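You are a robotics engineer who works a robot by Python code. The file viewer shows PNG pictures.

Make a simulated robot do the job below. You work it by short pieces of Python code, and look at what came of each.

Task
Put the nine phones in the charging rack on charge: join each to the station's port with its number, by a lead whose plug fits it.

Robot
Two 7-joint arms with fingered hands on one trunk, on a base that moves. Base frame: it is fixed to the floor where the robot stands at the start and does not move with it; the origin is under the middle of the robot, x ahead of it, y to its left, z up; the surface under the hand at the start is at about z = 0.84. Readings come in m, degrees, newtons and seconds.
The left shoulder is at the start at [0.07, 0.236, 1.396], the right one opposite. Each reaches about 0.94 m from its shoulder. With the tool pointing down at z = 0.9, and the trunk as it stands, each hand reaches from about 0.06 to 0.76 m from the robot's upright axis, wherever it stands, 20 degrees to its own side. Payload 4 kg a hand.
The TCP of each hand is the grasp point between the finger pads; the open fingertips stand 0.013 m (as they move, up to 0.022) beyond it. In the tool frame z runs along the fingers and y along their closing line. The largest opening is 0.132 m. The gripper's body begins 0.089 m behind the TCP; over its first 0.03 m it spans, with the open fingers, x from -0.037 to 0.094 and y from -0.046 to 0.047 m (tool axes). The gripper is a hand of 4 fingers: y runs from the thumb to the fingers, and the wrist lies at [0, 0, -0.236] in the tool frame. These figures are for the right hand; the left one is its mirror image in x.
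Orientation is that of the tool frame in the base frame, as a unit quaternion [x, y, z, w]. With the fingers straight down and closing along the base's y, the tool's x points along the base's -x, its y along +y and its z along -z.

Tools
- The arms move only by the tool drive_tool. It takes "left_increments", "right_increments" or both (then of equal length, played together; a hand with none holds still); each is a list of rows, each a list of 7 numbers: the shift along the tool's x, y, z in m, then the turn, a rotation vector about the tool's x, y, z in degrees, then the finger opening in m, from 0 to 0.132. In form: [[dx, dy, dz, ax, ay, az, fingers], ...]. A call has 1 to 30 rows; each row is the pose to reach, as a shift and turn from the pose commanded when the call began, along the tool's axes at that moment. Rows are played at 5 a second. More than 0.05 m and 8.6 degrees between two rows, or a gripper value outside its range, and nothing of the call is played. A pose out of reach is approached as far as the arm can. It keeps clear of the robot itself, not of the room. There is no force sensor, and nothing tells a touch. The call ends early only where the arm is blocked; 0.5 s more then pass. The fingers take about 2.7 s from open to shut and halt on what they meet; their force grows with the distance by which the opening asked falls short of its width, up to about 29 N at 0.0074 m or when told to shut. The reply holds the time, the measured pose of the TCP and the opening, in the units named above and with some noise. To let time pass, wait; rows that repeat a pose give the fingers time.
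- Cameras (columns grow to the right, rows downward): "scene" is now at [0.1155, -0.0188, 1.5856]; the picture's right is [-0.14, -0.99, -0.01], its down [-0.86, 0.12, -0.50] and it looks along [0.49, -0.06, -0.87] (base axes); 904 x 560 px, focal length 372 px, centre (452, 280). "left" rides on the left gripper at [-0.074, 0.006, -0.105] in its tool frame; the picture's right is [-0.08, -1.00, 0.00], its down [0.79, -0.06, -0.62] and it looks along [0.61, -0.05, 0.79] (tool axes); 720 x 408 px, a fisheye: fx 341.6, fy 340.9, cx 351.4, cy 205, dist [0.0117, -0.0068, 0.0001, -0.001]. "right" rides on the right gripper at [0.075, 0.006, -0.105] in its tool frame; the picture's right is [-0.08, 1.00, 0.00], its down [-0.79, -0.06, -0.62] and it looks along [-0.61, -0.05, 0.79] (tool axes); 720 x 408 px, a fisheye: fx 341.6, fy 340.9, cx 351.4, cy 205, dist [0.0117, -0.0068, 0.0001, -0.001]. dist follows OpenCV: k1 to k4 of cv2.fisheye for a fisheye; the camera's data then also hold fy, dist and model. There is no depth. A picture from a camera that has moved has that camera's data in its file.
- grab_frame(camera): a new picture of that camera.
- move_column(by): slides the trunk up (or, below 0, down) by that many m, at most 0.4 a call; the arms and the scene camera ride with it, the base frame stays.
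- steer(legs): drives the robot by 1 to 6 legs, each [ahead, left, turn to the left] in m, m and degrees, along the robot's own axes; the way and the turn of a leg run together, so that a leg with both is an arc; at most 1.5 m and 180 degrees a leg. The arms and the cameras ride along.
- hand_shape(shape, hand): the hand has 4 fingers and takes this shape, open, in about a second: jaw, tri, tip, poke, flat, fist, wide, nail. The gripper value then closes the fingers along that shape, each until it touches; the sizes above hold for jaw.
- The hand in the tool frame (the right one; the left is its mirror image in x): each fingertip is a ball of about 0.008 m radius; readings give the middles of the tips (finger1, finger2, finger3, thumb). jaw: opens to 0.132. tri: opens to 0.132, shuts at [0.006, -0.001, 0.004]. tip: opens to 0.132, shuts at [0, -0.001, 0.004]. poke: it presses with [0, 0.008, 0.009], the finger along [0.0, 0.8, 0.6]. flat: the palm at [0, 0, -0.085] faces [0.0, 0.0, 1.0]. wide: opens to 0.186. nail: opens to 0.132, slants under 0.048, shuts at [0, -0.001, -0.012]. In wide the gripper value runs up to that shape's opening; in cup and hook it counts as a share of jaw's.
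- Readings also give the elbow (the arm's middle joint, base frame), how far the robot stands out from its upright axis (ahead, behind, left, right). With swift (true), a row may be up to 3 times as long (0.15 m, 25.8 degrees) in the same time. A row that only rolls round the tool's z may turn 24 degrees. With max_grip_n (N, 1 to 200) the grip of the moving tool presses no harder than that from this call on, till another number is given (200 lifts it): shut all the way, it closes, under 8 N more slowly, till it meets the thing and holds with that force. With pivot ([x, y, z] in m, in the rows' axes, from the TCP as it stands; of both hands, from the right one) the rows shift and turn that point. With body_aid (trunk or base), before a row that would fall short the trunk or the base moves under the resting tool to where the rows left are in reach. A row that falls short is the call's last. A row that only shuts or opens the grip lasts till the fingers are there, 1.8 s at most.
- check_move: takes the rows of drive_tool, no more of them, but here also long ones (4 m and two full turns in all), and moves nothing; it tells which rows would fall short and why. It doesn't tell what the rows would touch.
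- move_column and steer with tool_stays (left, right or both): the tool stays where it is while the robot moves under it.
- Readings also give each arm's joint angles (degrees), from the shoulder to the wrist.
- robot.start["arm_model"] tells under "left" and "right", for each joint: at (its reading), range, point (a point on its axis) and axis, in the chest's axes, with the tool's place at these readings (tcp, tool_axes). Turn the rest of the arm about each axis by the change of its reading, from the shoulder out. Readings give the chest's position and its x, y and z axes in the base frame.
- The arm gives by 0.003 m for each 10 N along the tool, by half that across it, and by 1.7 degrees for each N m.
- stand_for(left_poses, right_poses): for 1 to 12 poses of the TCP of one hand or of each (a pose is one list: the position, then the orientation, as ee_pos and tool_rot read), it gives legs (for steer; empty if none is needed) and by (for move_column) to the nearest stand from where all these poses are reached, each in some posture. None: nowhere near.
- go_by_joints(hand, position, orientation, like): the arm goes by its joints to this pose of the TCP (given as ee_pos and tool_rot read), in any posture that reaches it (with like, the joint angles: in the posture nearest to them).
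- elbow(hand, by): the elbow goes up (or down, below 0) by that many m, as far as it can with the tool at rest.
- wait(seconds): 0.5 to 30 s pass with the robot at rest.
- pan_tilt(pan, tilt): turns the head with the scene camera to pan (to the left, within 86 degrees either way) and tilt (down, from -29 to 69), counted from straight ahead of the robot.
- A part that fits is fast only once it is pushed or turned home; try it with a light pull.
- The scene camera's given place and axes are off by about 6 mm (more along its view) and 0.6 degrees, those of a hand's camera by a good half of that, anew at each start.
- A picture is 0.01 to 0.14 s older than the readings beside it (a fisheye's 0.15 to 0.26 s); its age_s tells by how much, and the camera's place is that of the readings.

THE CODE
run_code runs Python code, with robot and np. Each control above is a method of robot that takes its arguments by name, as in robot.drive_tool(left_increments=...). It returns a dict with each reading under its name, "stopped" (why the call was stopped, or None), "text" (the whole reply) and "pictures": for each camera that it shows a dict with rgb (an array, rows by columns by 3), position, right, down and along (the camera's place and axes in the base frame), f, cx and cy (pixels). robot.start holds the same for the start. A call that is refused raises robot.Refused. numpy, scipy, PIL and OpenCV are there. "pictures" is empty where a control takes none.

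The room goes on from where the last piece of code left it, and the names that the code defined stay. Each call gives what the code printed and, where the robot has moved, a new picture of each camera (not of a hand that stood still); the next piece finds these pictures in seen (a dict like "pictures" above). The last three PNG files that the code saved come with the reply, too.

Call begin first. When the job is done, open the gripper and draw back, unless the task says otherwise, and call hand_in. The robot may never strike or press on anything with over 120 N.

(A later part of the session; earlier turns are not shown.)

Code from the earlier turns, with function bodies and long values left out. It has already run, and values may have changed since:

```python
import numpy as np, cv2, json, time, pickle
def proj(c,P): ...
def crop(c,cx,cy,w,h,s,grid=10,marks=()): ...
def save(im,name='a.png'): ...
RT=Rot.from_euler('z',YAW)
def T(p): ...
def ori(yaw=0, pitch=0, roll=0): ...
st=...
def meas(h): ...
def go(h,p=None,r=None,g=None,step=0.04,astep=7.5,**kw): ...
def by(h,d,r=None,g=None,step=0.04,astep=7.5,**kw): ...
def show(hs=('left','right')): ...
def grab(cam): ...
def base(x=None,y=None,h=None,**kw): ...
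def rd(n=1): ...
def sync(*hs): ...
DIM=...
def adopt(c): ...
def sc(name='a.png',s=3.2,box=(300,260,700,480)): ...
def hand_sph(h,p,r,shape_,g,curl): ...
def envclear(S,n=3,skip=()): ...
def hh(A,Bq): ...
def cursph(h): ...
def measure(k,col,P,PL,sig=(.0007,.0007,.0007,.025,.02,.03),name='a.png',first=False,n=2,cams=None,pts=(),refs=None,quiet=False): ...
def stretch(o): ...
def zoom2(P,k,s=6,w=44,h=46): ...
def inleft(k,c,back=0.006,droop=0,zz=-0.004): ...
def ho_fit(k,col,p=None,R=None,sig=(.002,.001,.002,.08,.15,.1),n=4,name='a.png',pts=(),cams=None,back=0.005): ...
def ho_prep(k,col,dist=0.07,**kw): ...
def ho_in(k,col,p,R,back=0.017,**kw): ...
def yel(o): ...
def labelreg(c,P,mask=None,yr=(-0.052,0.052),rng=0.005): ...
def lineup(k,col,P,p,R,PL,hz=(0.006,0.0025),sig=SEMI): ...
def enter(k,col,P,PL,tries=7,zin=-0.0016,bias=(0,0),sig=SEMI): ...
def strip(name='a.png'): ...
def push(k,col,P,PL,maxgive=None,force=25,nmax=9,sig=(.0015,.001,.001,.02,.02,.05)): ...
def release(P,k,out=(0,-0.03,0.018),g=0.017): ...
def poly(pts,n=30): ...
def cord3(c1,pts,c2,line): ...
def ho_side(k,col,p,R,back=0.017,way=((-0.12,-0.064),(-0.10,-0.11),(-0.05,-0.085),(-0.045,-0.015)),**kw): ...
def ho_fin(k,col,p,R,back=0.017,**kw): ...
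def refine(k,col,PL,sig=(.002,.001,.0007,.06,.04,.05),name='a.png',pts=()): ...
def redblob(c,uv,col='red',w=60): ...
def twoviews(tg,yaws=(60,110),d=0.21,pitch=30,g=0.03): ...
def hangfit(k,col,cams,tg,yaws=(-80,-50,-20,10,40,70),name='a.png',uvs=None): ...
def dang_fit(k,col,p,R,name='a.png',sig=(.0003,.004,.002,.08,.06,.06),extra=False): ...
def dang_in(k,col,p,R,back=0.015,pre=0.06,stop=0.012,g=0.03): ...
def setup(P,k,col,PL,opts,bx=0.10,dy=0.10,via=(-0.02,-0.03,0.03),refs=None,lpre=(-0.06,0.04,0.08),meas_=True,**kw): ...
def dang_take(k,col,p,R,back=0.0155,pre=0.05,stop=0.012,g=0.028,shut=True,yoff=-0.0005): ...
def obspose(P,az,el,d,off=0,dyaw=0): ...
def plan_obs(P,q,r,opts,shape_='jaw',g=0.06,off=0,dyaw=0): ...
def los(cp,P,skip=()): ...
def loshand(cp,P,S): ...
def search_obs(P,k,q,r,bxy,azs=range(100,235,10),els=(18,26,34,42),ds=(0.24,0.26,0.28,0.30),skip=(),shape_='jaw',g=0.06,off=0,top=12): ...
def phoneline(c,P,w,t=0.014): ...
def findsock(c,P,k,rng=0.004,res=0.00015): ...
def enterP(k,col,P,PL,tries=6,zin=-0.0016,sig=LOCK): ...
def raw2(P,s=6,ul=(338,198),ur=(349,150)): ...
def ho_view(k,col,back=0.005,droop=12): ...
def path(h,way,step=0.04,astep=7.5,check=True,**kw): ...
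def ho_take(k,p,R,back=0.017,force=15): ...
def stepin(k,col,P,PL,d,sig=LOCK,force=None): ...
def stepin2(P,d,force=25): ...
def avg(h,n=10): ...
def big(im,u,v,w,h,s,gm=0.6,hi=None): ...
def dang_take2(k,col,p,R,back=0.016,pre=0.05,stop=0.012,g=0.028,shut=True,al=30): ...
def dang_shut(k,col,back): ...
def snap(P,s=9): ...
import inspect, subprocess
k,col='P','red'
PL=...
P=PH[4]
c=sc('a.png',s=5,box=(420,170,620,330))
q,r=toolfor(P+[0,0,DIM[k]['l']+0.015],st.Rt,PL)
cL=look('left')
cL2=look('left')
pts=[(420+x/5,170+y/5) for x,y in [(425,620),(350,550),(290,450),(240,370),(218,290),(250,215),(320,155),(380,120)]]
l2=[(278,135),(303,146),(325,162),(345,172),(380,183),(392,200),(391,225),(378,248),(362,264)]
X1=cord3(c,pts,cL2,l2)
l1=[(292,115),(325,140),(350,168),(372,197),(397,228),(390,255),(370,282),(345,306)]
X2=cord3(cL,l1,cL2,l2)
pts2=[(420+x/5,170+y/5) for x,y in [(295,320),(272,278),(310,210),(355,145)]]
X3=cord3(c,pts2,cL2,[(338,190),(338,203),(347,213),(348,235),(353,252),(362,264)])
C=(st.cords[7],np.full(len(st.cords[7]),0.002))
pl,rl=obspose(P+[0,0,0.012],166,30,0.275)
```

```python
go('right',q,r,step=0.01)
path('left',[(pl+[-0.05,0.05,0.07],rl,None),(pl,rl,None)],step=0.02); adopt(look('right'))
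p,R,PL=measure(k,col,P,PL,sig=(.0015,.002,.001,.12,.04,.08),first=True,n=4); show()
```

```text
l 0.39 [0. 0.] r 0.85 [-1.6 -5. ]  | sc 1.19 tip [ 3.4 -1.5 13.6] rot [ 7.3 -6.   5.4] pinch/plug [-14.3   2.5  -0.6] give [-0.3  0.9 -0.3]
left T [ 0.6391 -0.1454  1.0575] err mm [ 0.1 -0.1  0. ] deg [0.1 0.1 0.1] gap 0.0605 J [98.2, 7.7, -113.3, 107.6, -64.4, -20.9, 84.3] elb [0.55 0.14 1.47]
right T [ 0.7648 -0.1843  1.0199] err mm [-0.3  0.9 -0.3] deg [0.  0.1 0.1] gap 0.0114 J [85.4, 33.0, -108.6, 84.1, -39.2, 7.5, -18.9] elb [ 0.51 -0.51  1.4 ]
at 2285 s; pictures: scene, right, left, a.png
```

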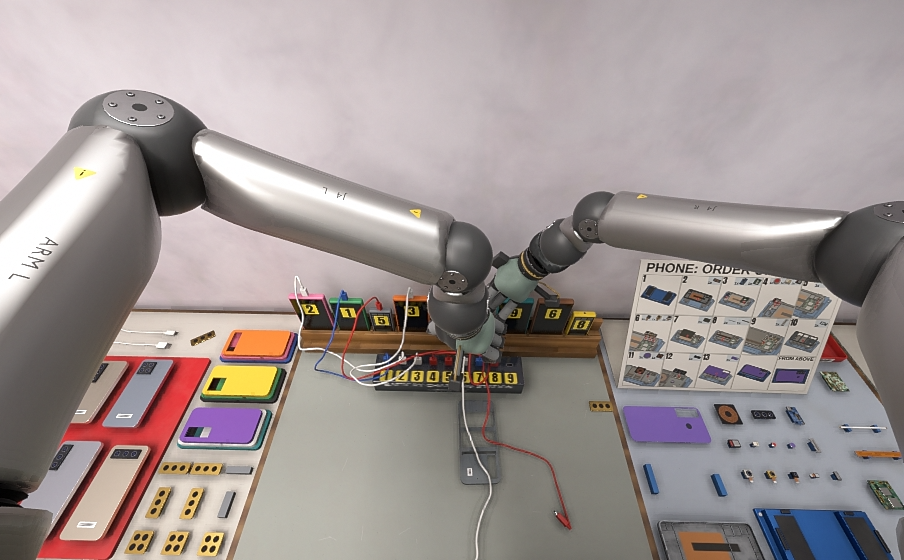

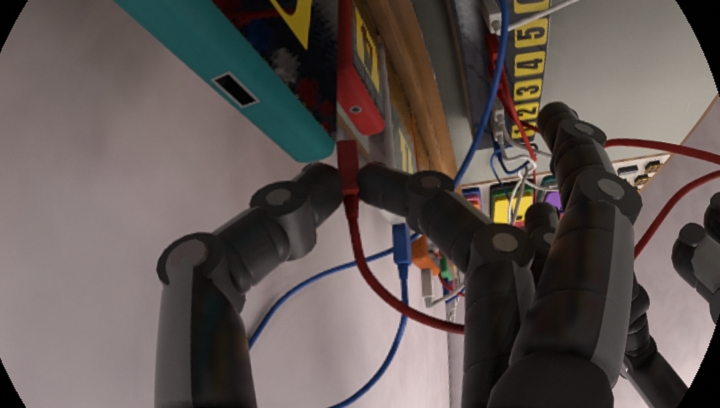

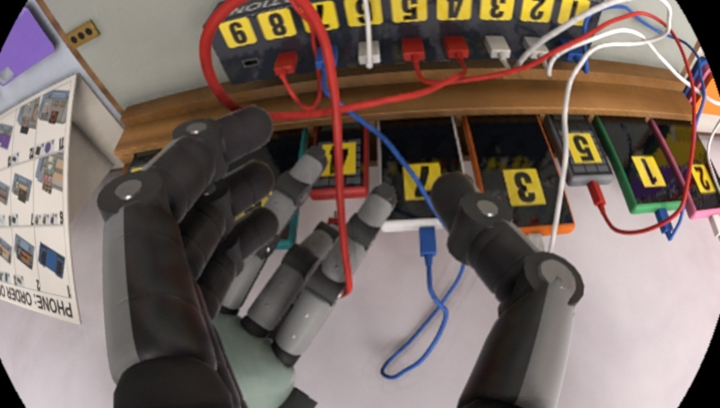

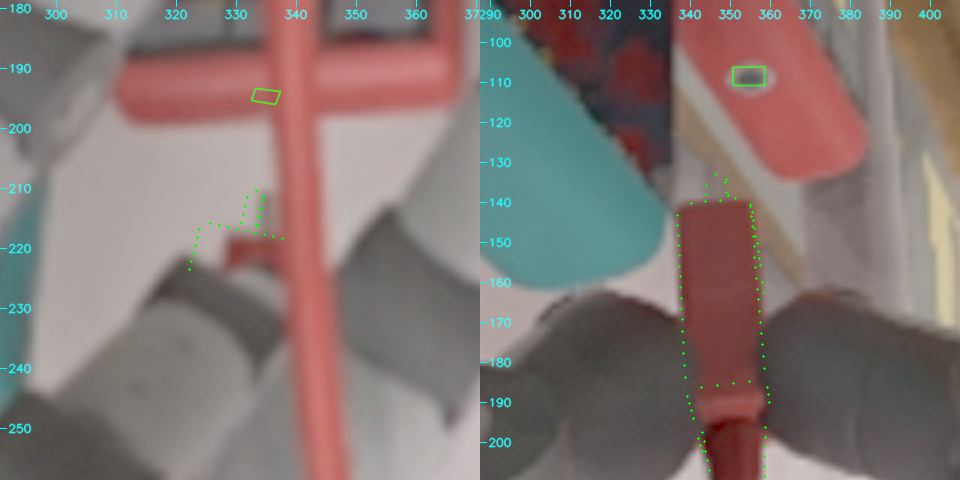

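```python
rT=RT.inv()*r; PL0=(rT.inv().apply(P+[0,0,DIM[k]['l']+0.015]-q),rT.inv()*st.Rt); PL=PL0
pl,rl=obspose(P+[0,0,0.012],158,27,0.275)
SL=hand_sph('left',pl,rl,'jaw',0.06,1); print(hh(SL,cursph('right')),envclear(SL,1),hh(SL,(st.cords[7],np.full(len(st.cords[7]),0.002))))
sync('left'); go('left',pl,rl,step=0.01)
cl=look('left'); save(stretch(crop(cl,*proj(cl,P+[0,0,0.008]),100,80,8,10)),'a.png')
```

```text
35 [(92, 'ph7')] 86
at 2286 s; pictures: scene, left, a.png
```

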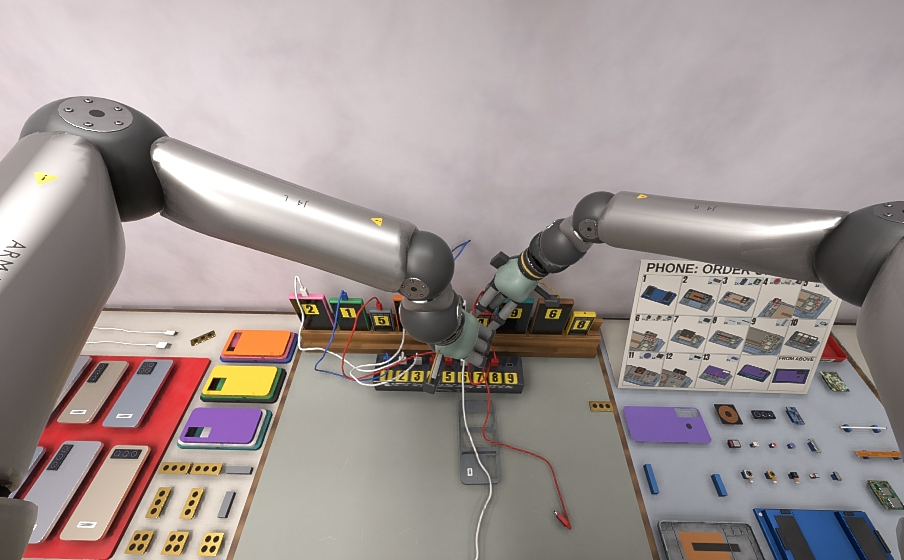

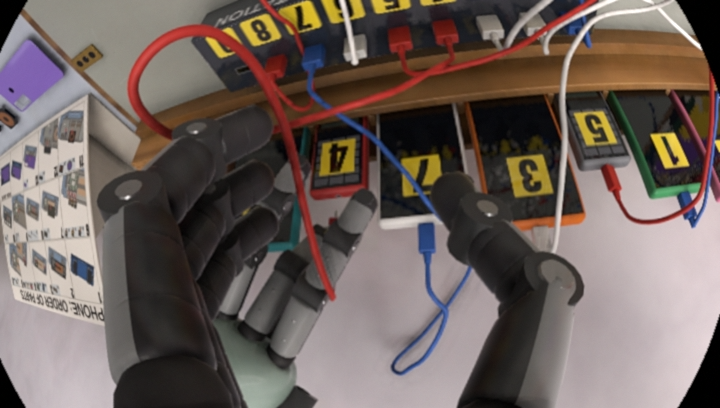

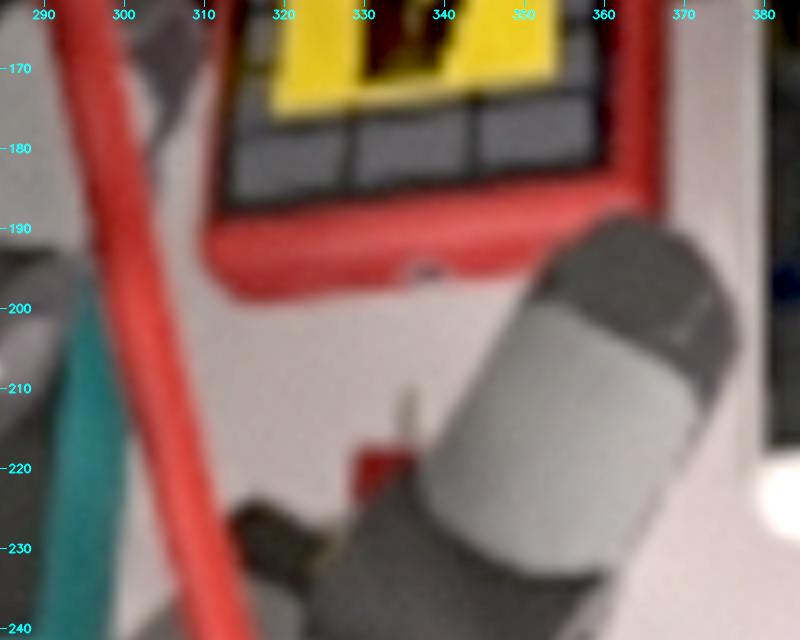

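```python
pl,rl=obspose(P+[0,0,0.012],161,29,0.272); go('left',pl,rl,step=0.01); adopt(look('right'))
rd(); cams=[grab(h,2) for h in ('left','right')]
save(np.hstack([stretch(crop(cc,*proj(cc,P+[0,0,0.008]),w,w,600/w,10)) for cc,w in zip(cams,(70,100))]),'b.png')
p,R,PL=measure(k,col,P,PL0,sig=(.0015,.002,.001,.08,.04,.06),first=True,n=4,cams=cams)
```

```text
l 0.85 [-4.  -0.6] r 0.78 [-1.9 -5. ]  | sc 1.36 tip [ 3.  -2.3 11.6] rot [-5.1 -0.   6.2] pinch/plug [-16.8  -2.9  -1.2] give [ 0.1  0.4 -0. ]
at 2288 s; pictures: scene, left, b.png, a.png
```

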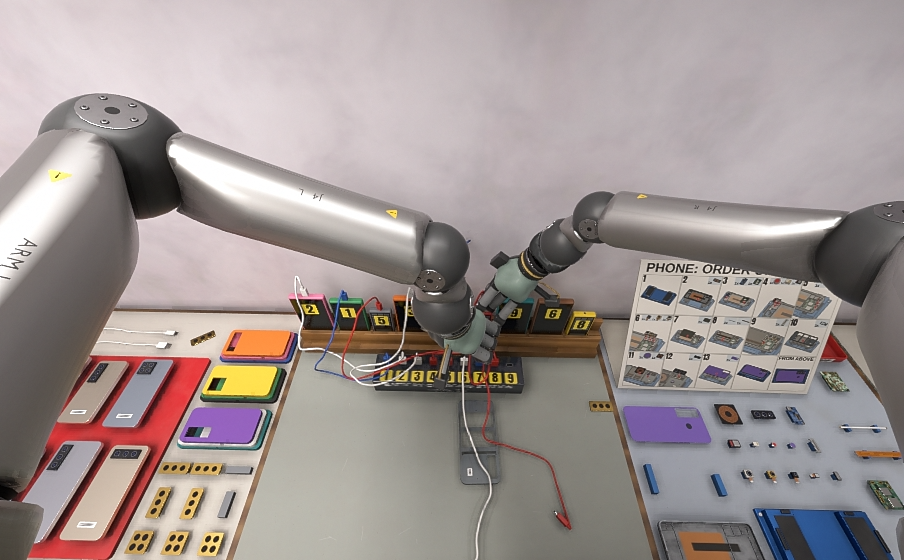

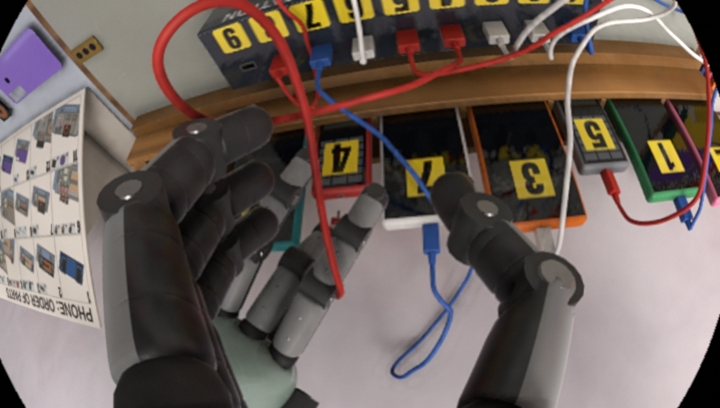

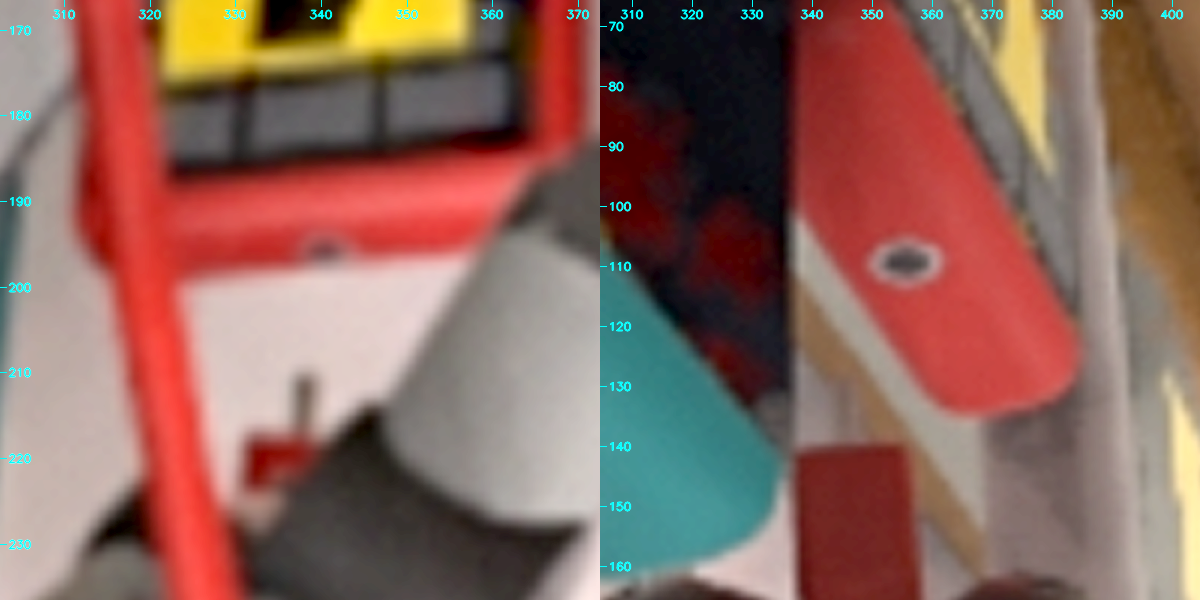

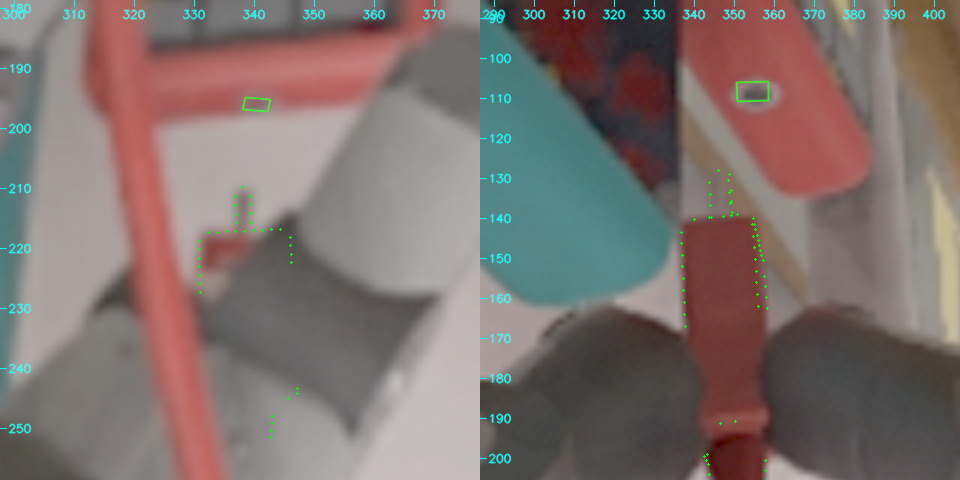

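```python
st.sockuv={'right':(355.5,109.3),'left':(340.5,195.8)}
p,R,PL=measure(k,col,P,PL0,sig=(.0012,.0015,.001,.05,.03,.04),first=True,n=4,cams=cams,pts=[(0,[DIM[k]['l'],0,0],(338.2,210.3))]); st.sockuv={}
print(proj(st.cl,np.array([P,P+[0,0,0.02]])),proj(st.cr,np.array([P,P+[0,0,0.02]])))
p,R,PL=lineup(k,col,P,p,R,PL,hz=(0.006,0.003)); strip('b.png')
```

```text
l 0.99 [-3.9 -0.9] r 0.99 [-1.8 -5.9]  | sc 1.27 tip [ 3.4 -2.5 11.4] rot [-3.8 -0.5  6. ] pinch/plug [-16.8  -2.6  -1.2] give [ 0.1  0.4 -0. ]
[[340.5389 195.836 ]
 [339.4329 217.6606]] [[355.5384 109.5497]
 [356.8031 148.7856]]
du [-0.2  0. ] l 0.94 [-3.6 -1.3] r 0.95 [-1.7 -5.2]  | sc 1.44 tip [-0.4  2.3  6. ] rot [ 3.6 -1.8 -0.1] pinch/plug [-16.3  -1.   -1. ] give [-0.5  2.  -1.6]
du [-0.1 -0.3] l 0.93 [-3.4 -1.8] r 0.94 [-0.6 -4.5]  | sc 1.34 tip [ 0.  -1.   3.8] rot [-2.8  0.9  0.2] pinch/plug [-16.3  -1.7  -1.1] give [ 0.1  2.5 -0.1]
at 2291 s; pictures: scene, right, a.png, b.png
```

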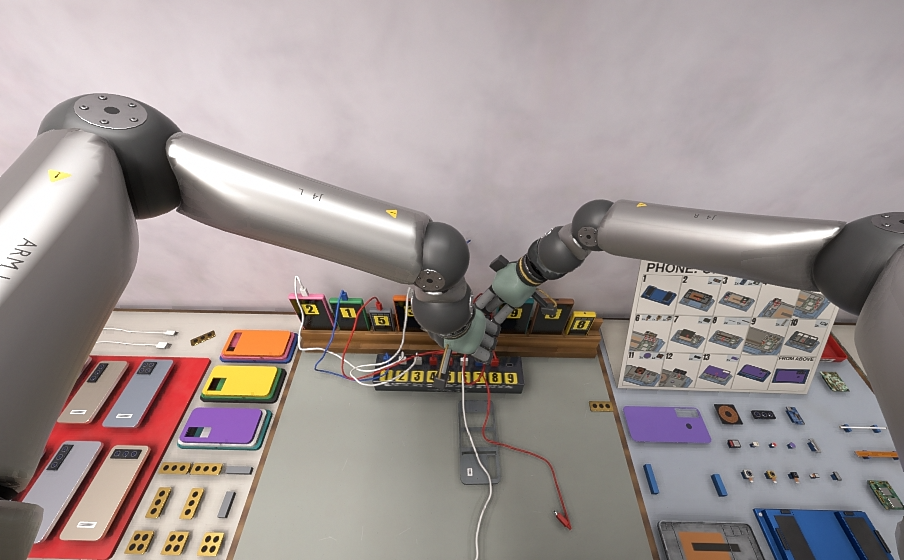

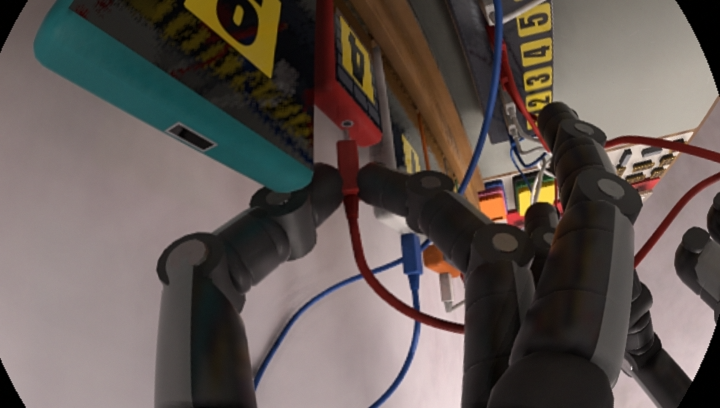

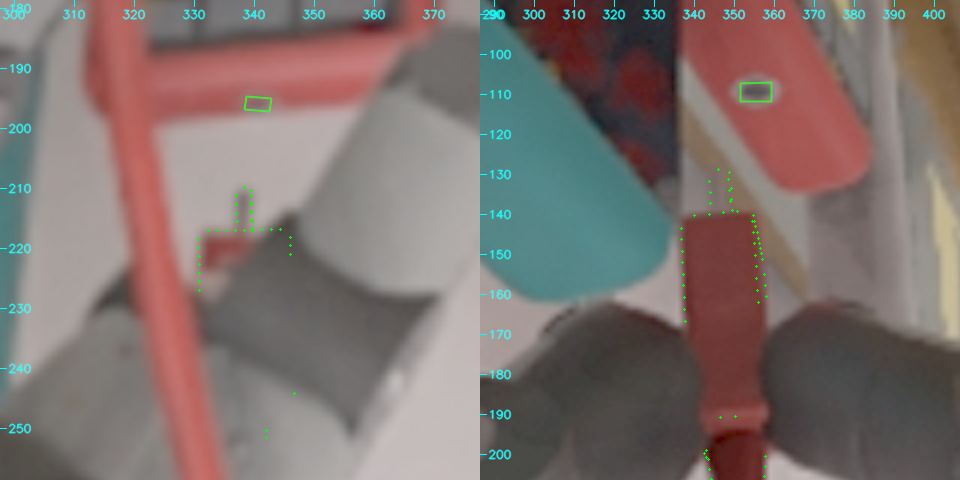

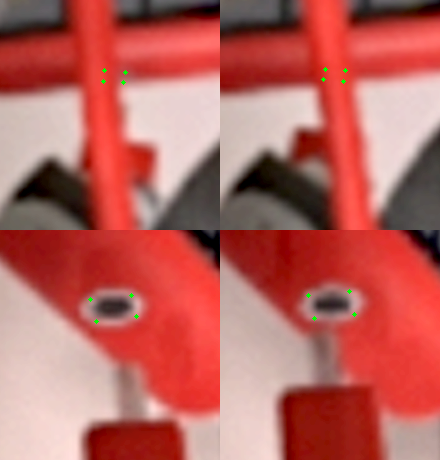

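```python
pl,rl=obspose(P+[0,0,0.012],156,29,0.272)
SL=hand_sph('left',pl,rl,'jaw',0.06,1); print(hh(SL,cursph('right')),envclear(SL,1))
go('left',pl,rl,step=0.01); adopt(look('right'))
rd(); cams=[grab(h,2) for h in ('left','right')]
save(np.hstack([stretch(crop(cc,*proj(cc,P+[0,0,0.005]),w,w,600/w,10)) for cc,w in zip(cams,(50,60))]),'b.png')
```

```text
30 [(85, 'plug_ph7')]
at 2293 s; pictures: scene, left, b.png
```

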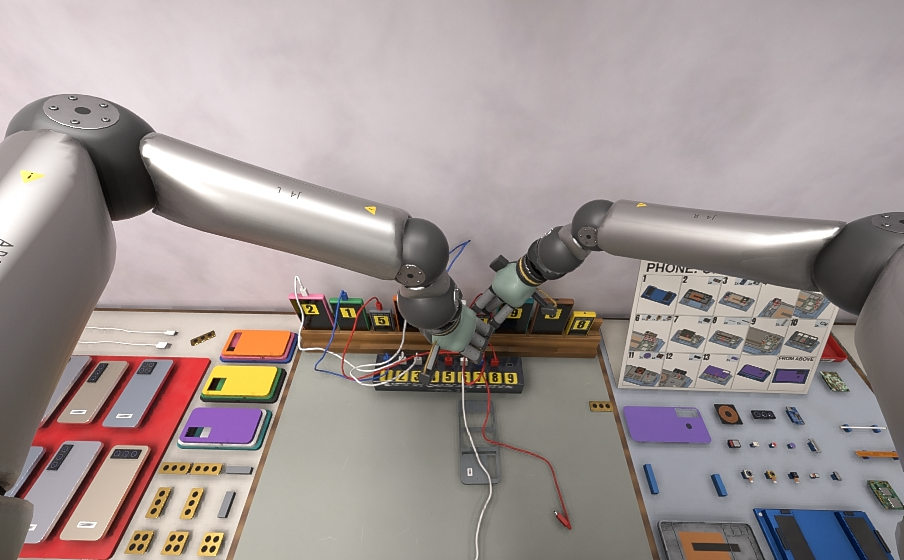

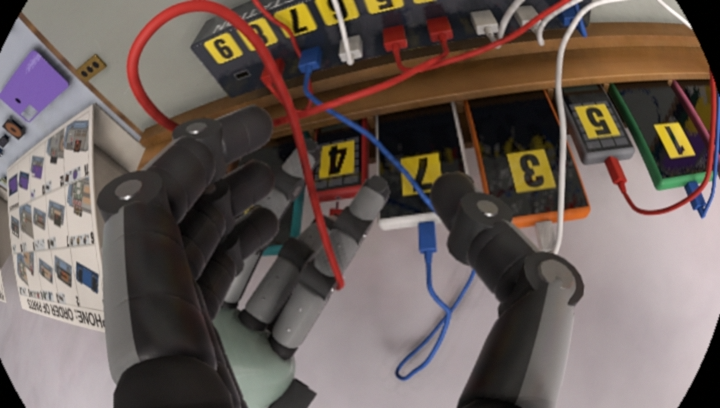

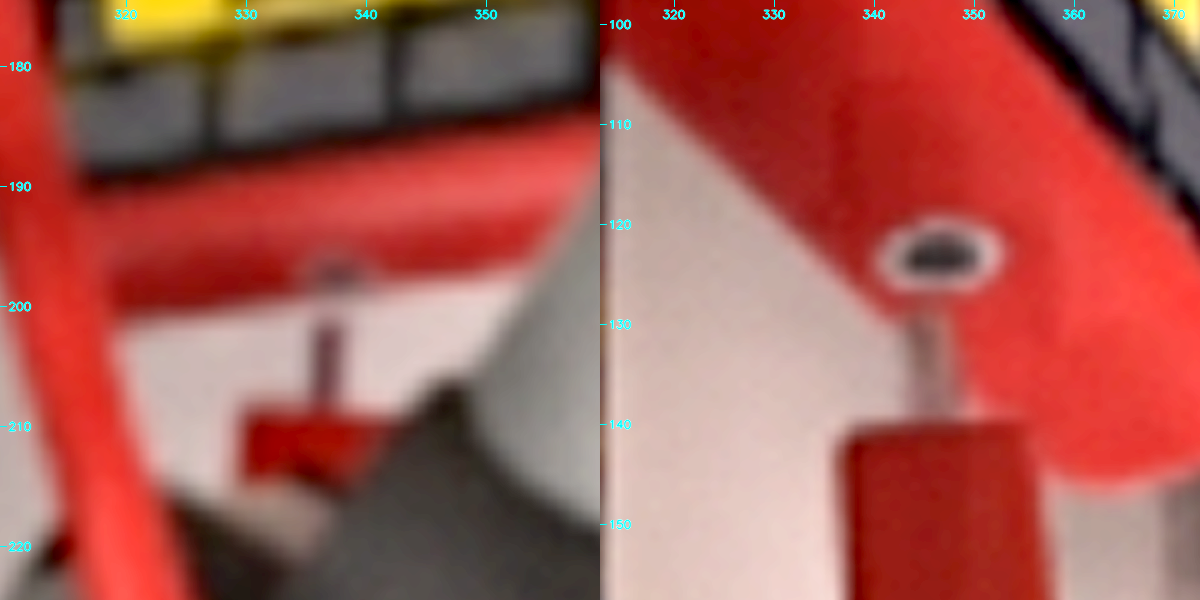

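```python
st.sockuv={'right':(346.6,123.3),'left':(337.6,197.3)}
p,R,PL2=measure(k,col,P,PL,sig=(.0008,.0008,.0006,.03,.02,.03),first=True,n=3,cams=cams,pts=[(0,[DIM[k]['l'],0,0],(337.0,200.9))]); st.sockuv={}
PL=PL2; st.g0=st.dz.copy(); st.ims=[zoom2(P,k,8)]
x,y,z=st.tip
by('right',[-x,-y,-(z-0.001)]); snap(P,8); strip('b.png')
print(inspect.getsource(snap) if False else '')
```

```text
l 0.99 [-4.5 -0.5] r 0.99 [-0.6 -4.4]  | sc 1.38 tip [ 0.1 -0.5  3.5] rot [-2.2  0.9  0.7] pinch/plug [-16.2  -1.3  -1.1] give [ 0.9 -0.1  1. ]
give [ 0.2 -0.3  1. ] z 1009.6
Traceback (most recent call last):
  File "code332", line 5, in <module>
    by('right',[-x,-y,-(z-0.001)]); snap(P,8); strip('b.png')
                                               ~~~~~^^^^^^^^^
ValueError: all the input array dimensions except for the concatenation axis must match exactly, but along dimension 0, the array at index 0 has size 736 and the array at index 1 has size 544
at 2294 s; pictures: scene, a.png
```

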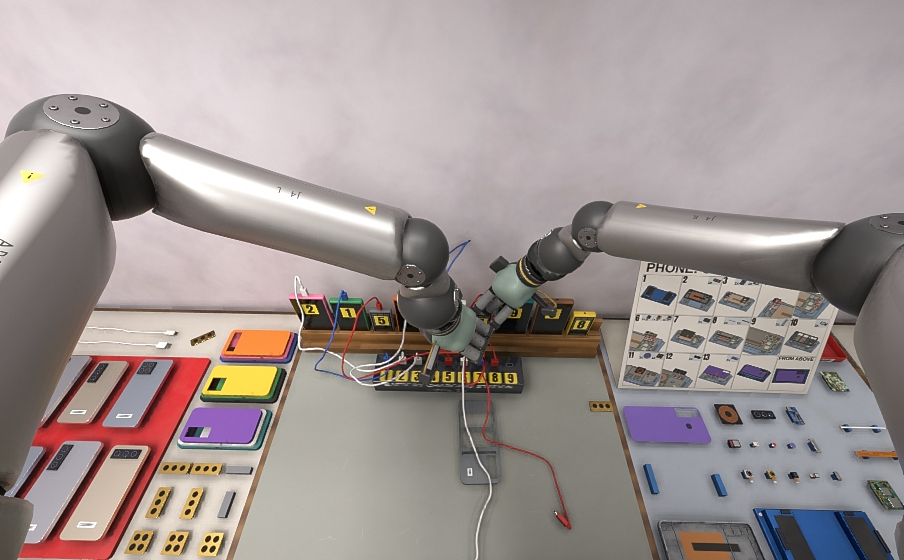

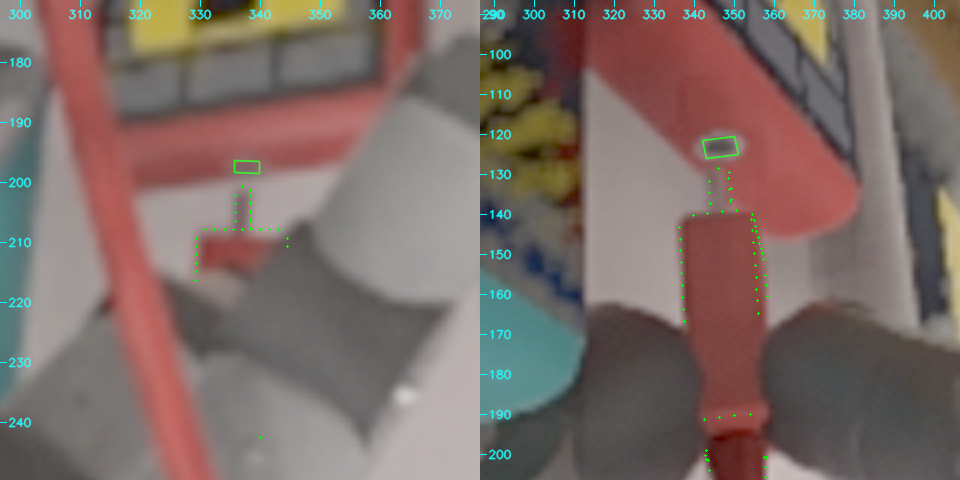

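```python
st.ims=st.ims[1:]; snap(P,8); strip('b.png')
```

```text
give [ 0.1 -0.4  1. ] z 1009.6
at 2295 s; pictures: scene, b.png
```

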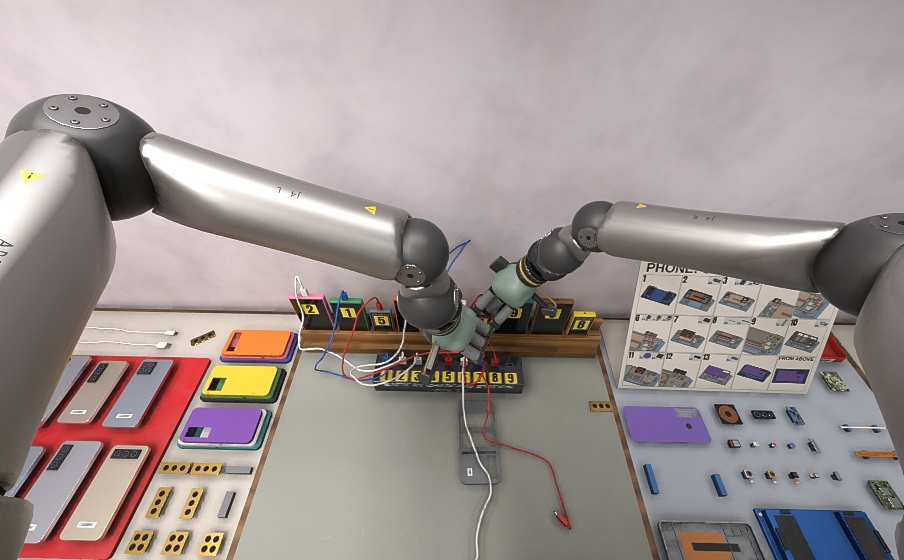

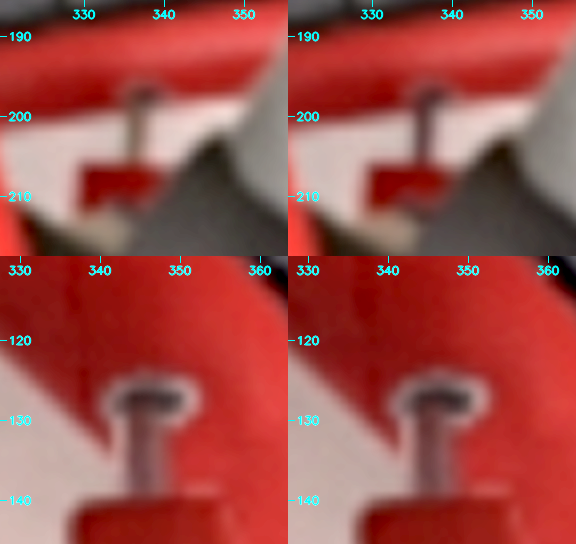

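```python
by('right',[0.0001,0.0005,-0.0012]); snap(P,8)
by('right',[0,0,-0.0015]); snap(P,8); strip('b.png')
```

```text
give [ 0.2 -0.3  1.7] z 1009.1
give [0.1 0.2 2.6] z 1008.5
at 2296 s; pictures: scene, b.png
```

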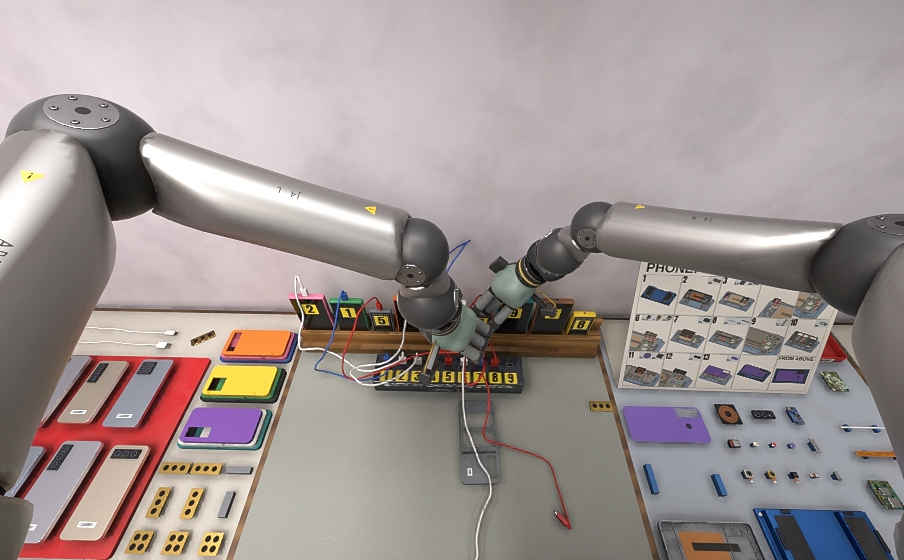

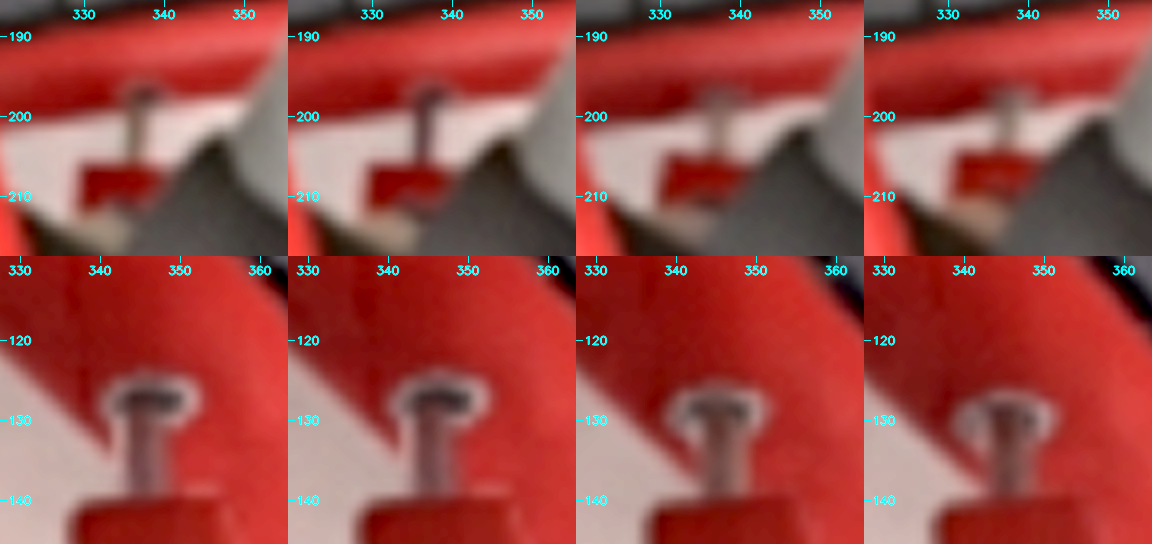

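```python
st.ims=st.ims[-1:]
for i in range(2): by('right',[0,0,-0.0015],max_grip_n=25); snap(P,8)
strip('b.png')
```

```text
give [ 1.6 -1.5  3.4] z 1007.8
give [0.1 0.1 2.8] z 1005.7
at 2298 s; pictures: scene, b.png
```

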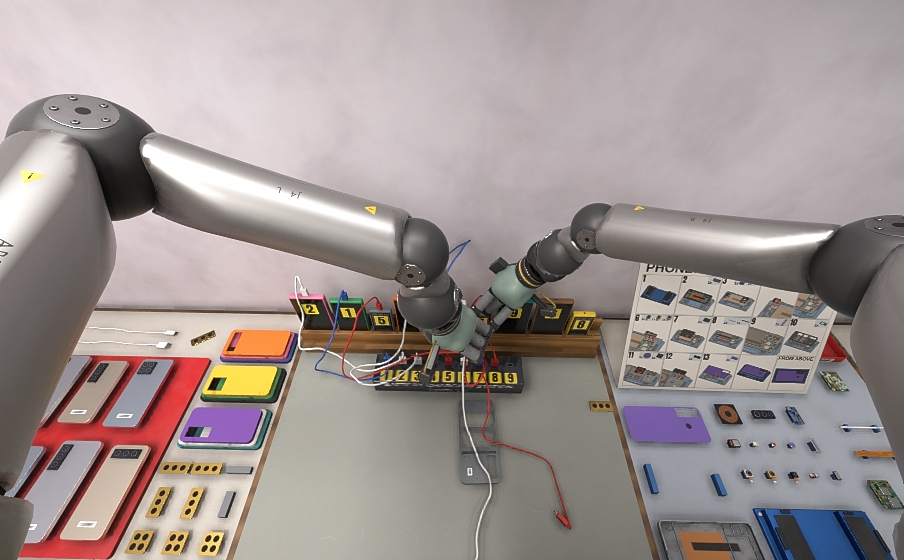

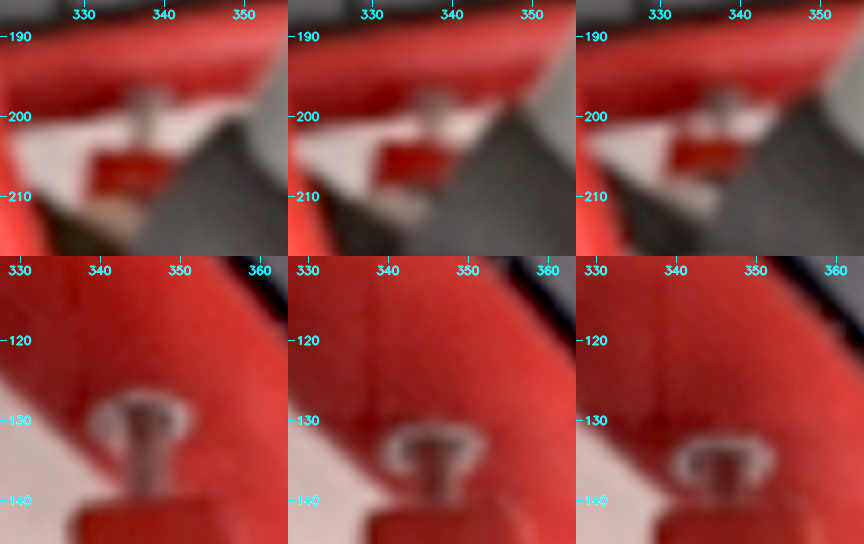

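```python
st.ims=st.ims[-1:]
for i in range(4): by('right',[0,0,-0.0015],max_grip_n=25); snap(P,8)
strip('b.png')
```

```text
give [ 0.7 -0.3  4.1] z 1005.5
give [-0.  -0.1  3.4] z 1003.3
give [ 0.8 -0.3  3.9] z 1002.3
give [1.  0.  4.1] z 1001.0
at 2302 s; pictures: scene, right, b.png
```

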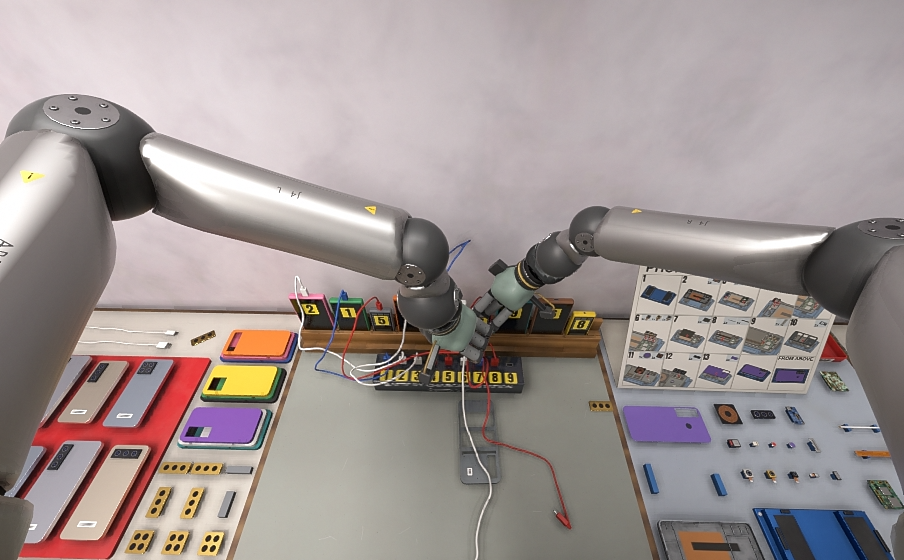

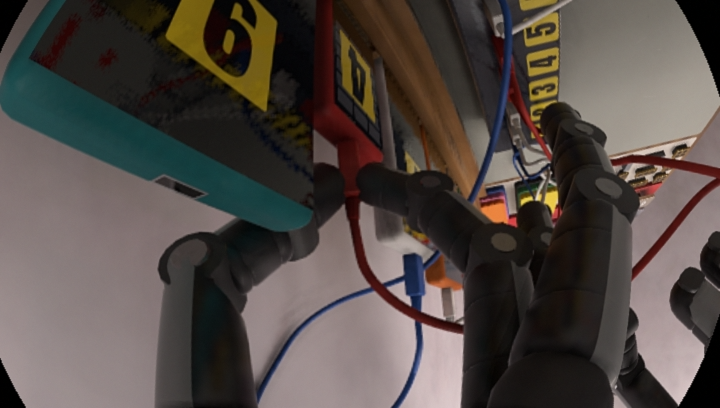

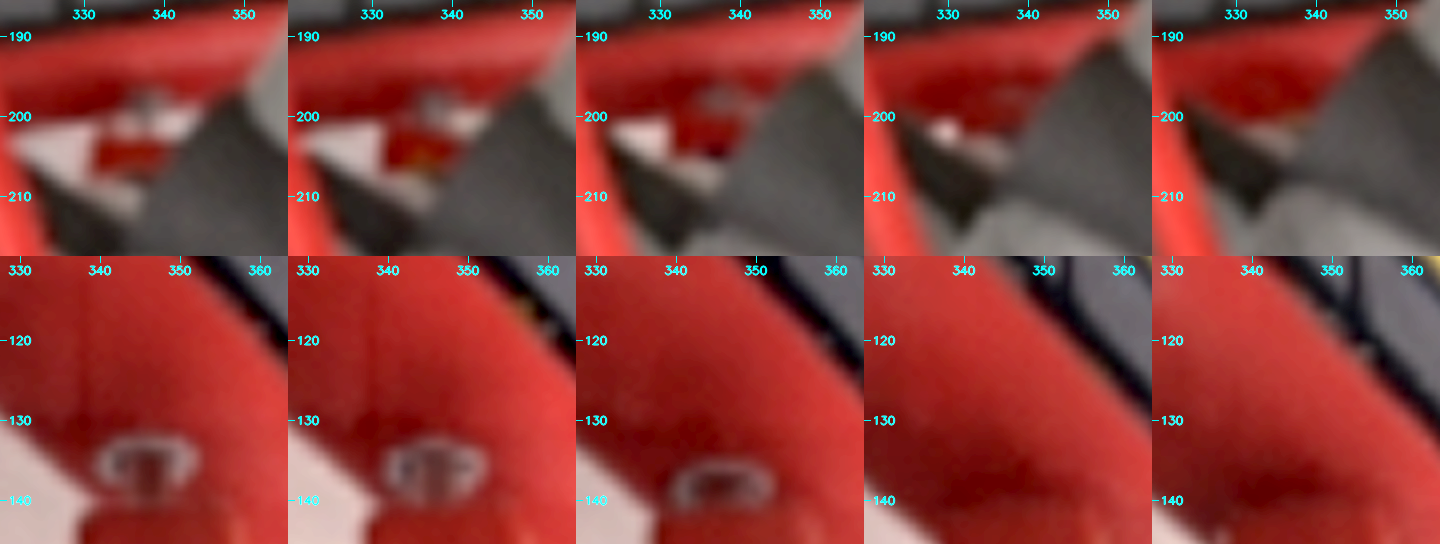

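```python
st.ims=st.ims[-1:]
for i in range(3): by('right',[0,0,-0.0013],max_grip_n=25); snap(P,8)
strip('b.png')
```

```text
give [ 0.1 -0.3  4.1] z 999.7
give [-0.4 -0.5  5.2] z 999.5
give [-0.2 -0.4  6.3] z 999.3
at 2305 s; pictures: scene, b.png
```

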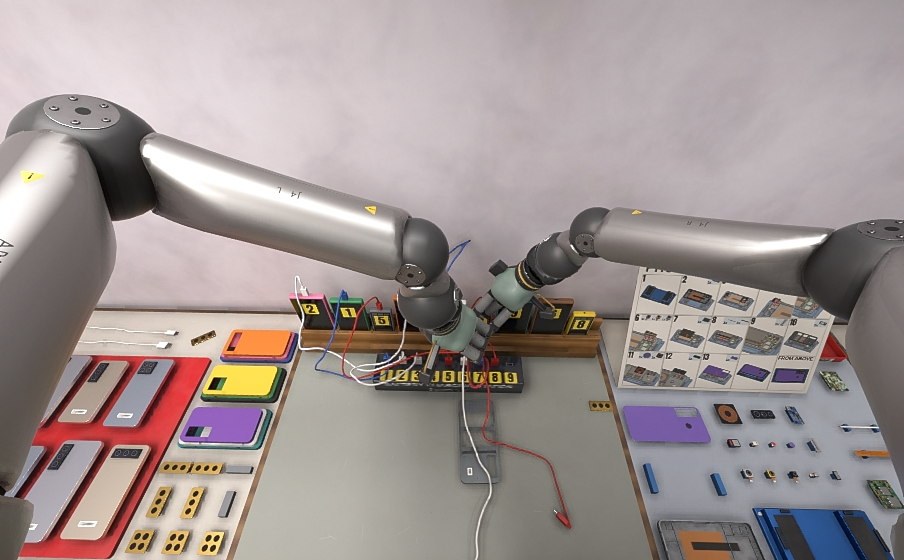

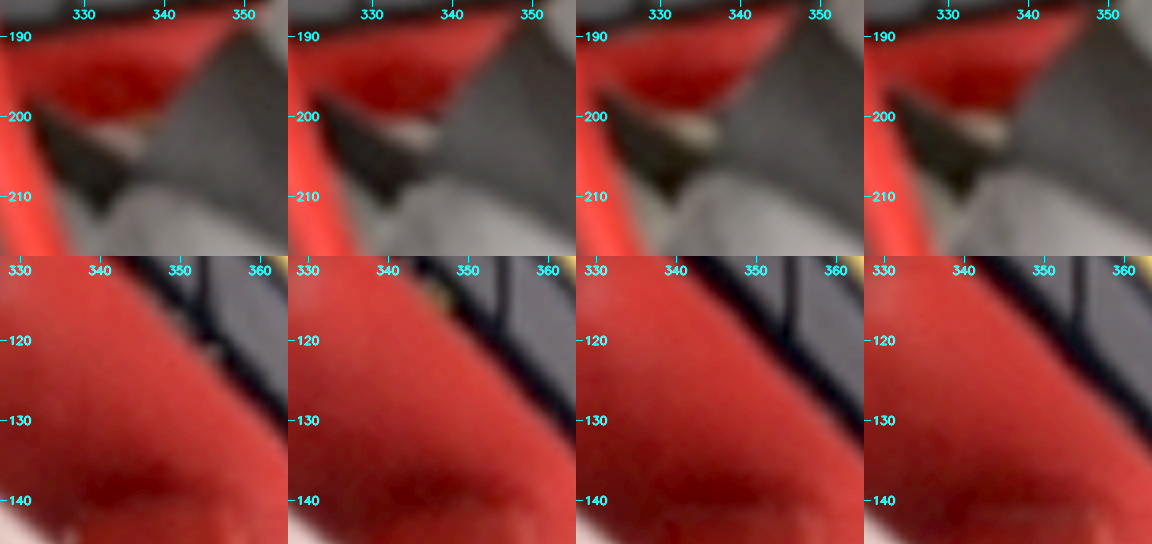

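```python
by('right',[0,0,-0.001],max_grip_n=25); snap(P,8)
pr,rr=meas('right'); pr=T(pr)
W=[(-1,-8,15),(-2,-12,30),(-4,-18,48),(-12,-35,70)]
for w in [(0,0,0)]+W: print(w,envclear(hand_sph('right',pr+np.array(w)/1000,st.cmd['right'][1],'tip',0.017,None),2,('ph4',)))
release(P,k,out=np.array(W[0])/1000); show()
```

```text
give [ 0.5 -0.   7. ] z 999.0
(0, 0, 0) [(14, 'ph9'), (18, 'ph7')]
(-1, -8, 15) [(9, 'ph9'), (26, 'ph7')]
(-2, -12, 30) [(7, 'ph9'), (32, 'ph7')]
(-4, -18, 48) [(9, 'ph9'), (44, 'ph7')]
(-12, -35, 70) [(27, 'ph9'), (72, 'ph7')]
left T [ 0.6476 -0.1231  1.054 ] err mm [-1.2  1.6  0.3] deg [-0.   0.2  0.1] gap 0.0605 J [98.2, 14.8, -115.3, 110.5, -57.3, -22.1, 68.4] elb [0.55 0.18 1.47]
right T [ 0.7602 -0.1902  1.0135] err mm [-0.3 -0.3  1. ] deg [ 0.1 -0.   0.1] gap 0.0167 J [83.2, 34.9, -106.5, 86.1, -39.3, 4.1, -13.9] elb [ 0.5  -0.52  1.39]
at 2310 s; pictures: scene, right, b.png
```

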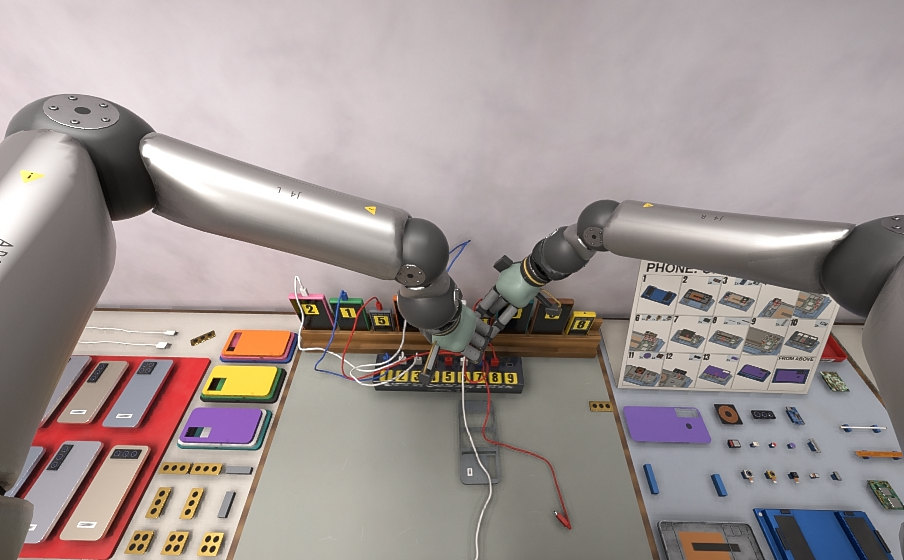

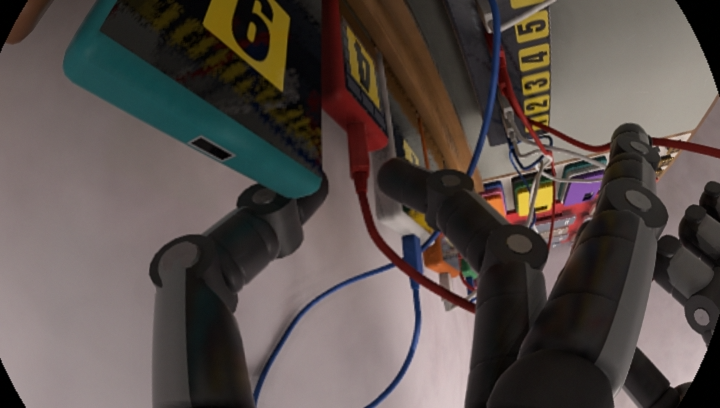

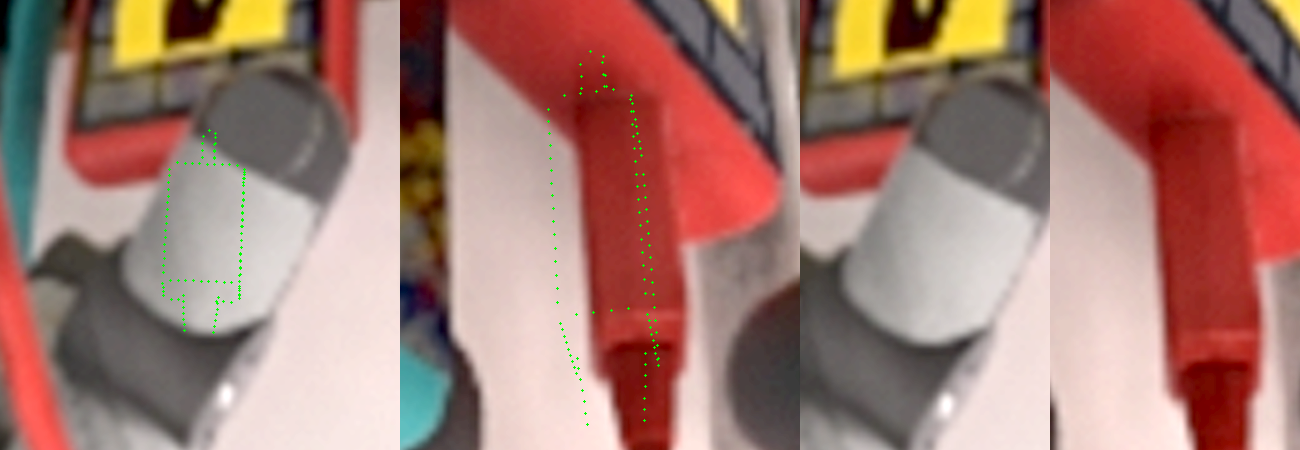

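```python
for a,b_ in zip(W[:-1],W[1:]): by('right',(np.array(b_)-np.array(a))/1000,step=0.008)
c=look('left'); c2=look('right')
save(np.hstack([stretch(crop(cc,*proj(cc,P+[0,0,0.02]),w,w,600/w,0)) for cc,w in ((c,110),(c2,160))]),'a.png')
by('right',[-0.02,-0.04,0.05],step=0.015); by('left',[-0.02,0.03,0.06],step=0.015); by('left',[-0.04,0.06,0.07],step=0.02); st.ph.add(4)
sc('b.png',s=4,box=(350,200,650,430)); show()
```

```text
left T [ 0.5878 -0.0332  1.1835] err mm [-1.   1.6 -0.2] deg [-0.   0.2  0.1] gap 0.0605 J [115.6, 33.4, -107.9, 135.5, -67.3, -10.0, 77.0] elb [0.48 0.29 1.55]
right T [ 0.7292 -0.2557  1.1184] err mm [-0.3  1.3  0.9] deg [ 0.1 -0.   0.1] gap 0.0167 J [94.9, 49.1, -104.2, 101.0, -48.8, 8.5, -10.9] elb [ 0.46 -0.59  1.44]
at 2319 s; pictures: scene, right, left, a.png, b.png
```

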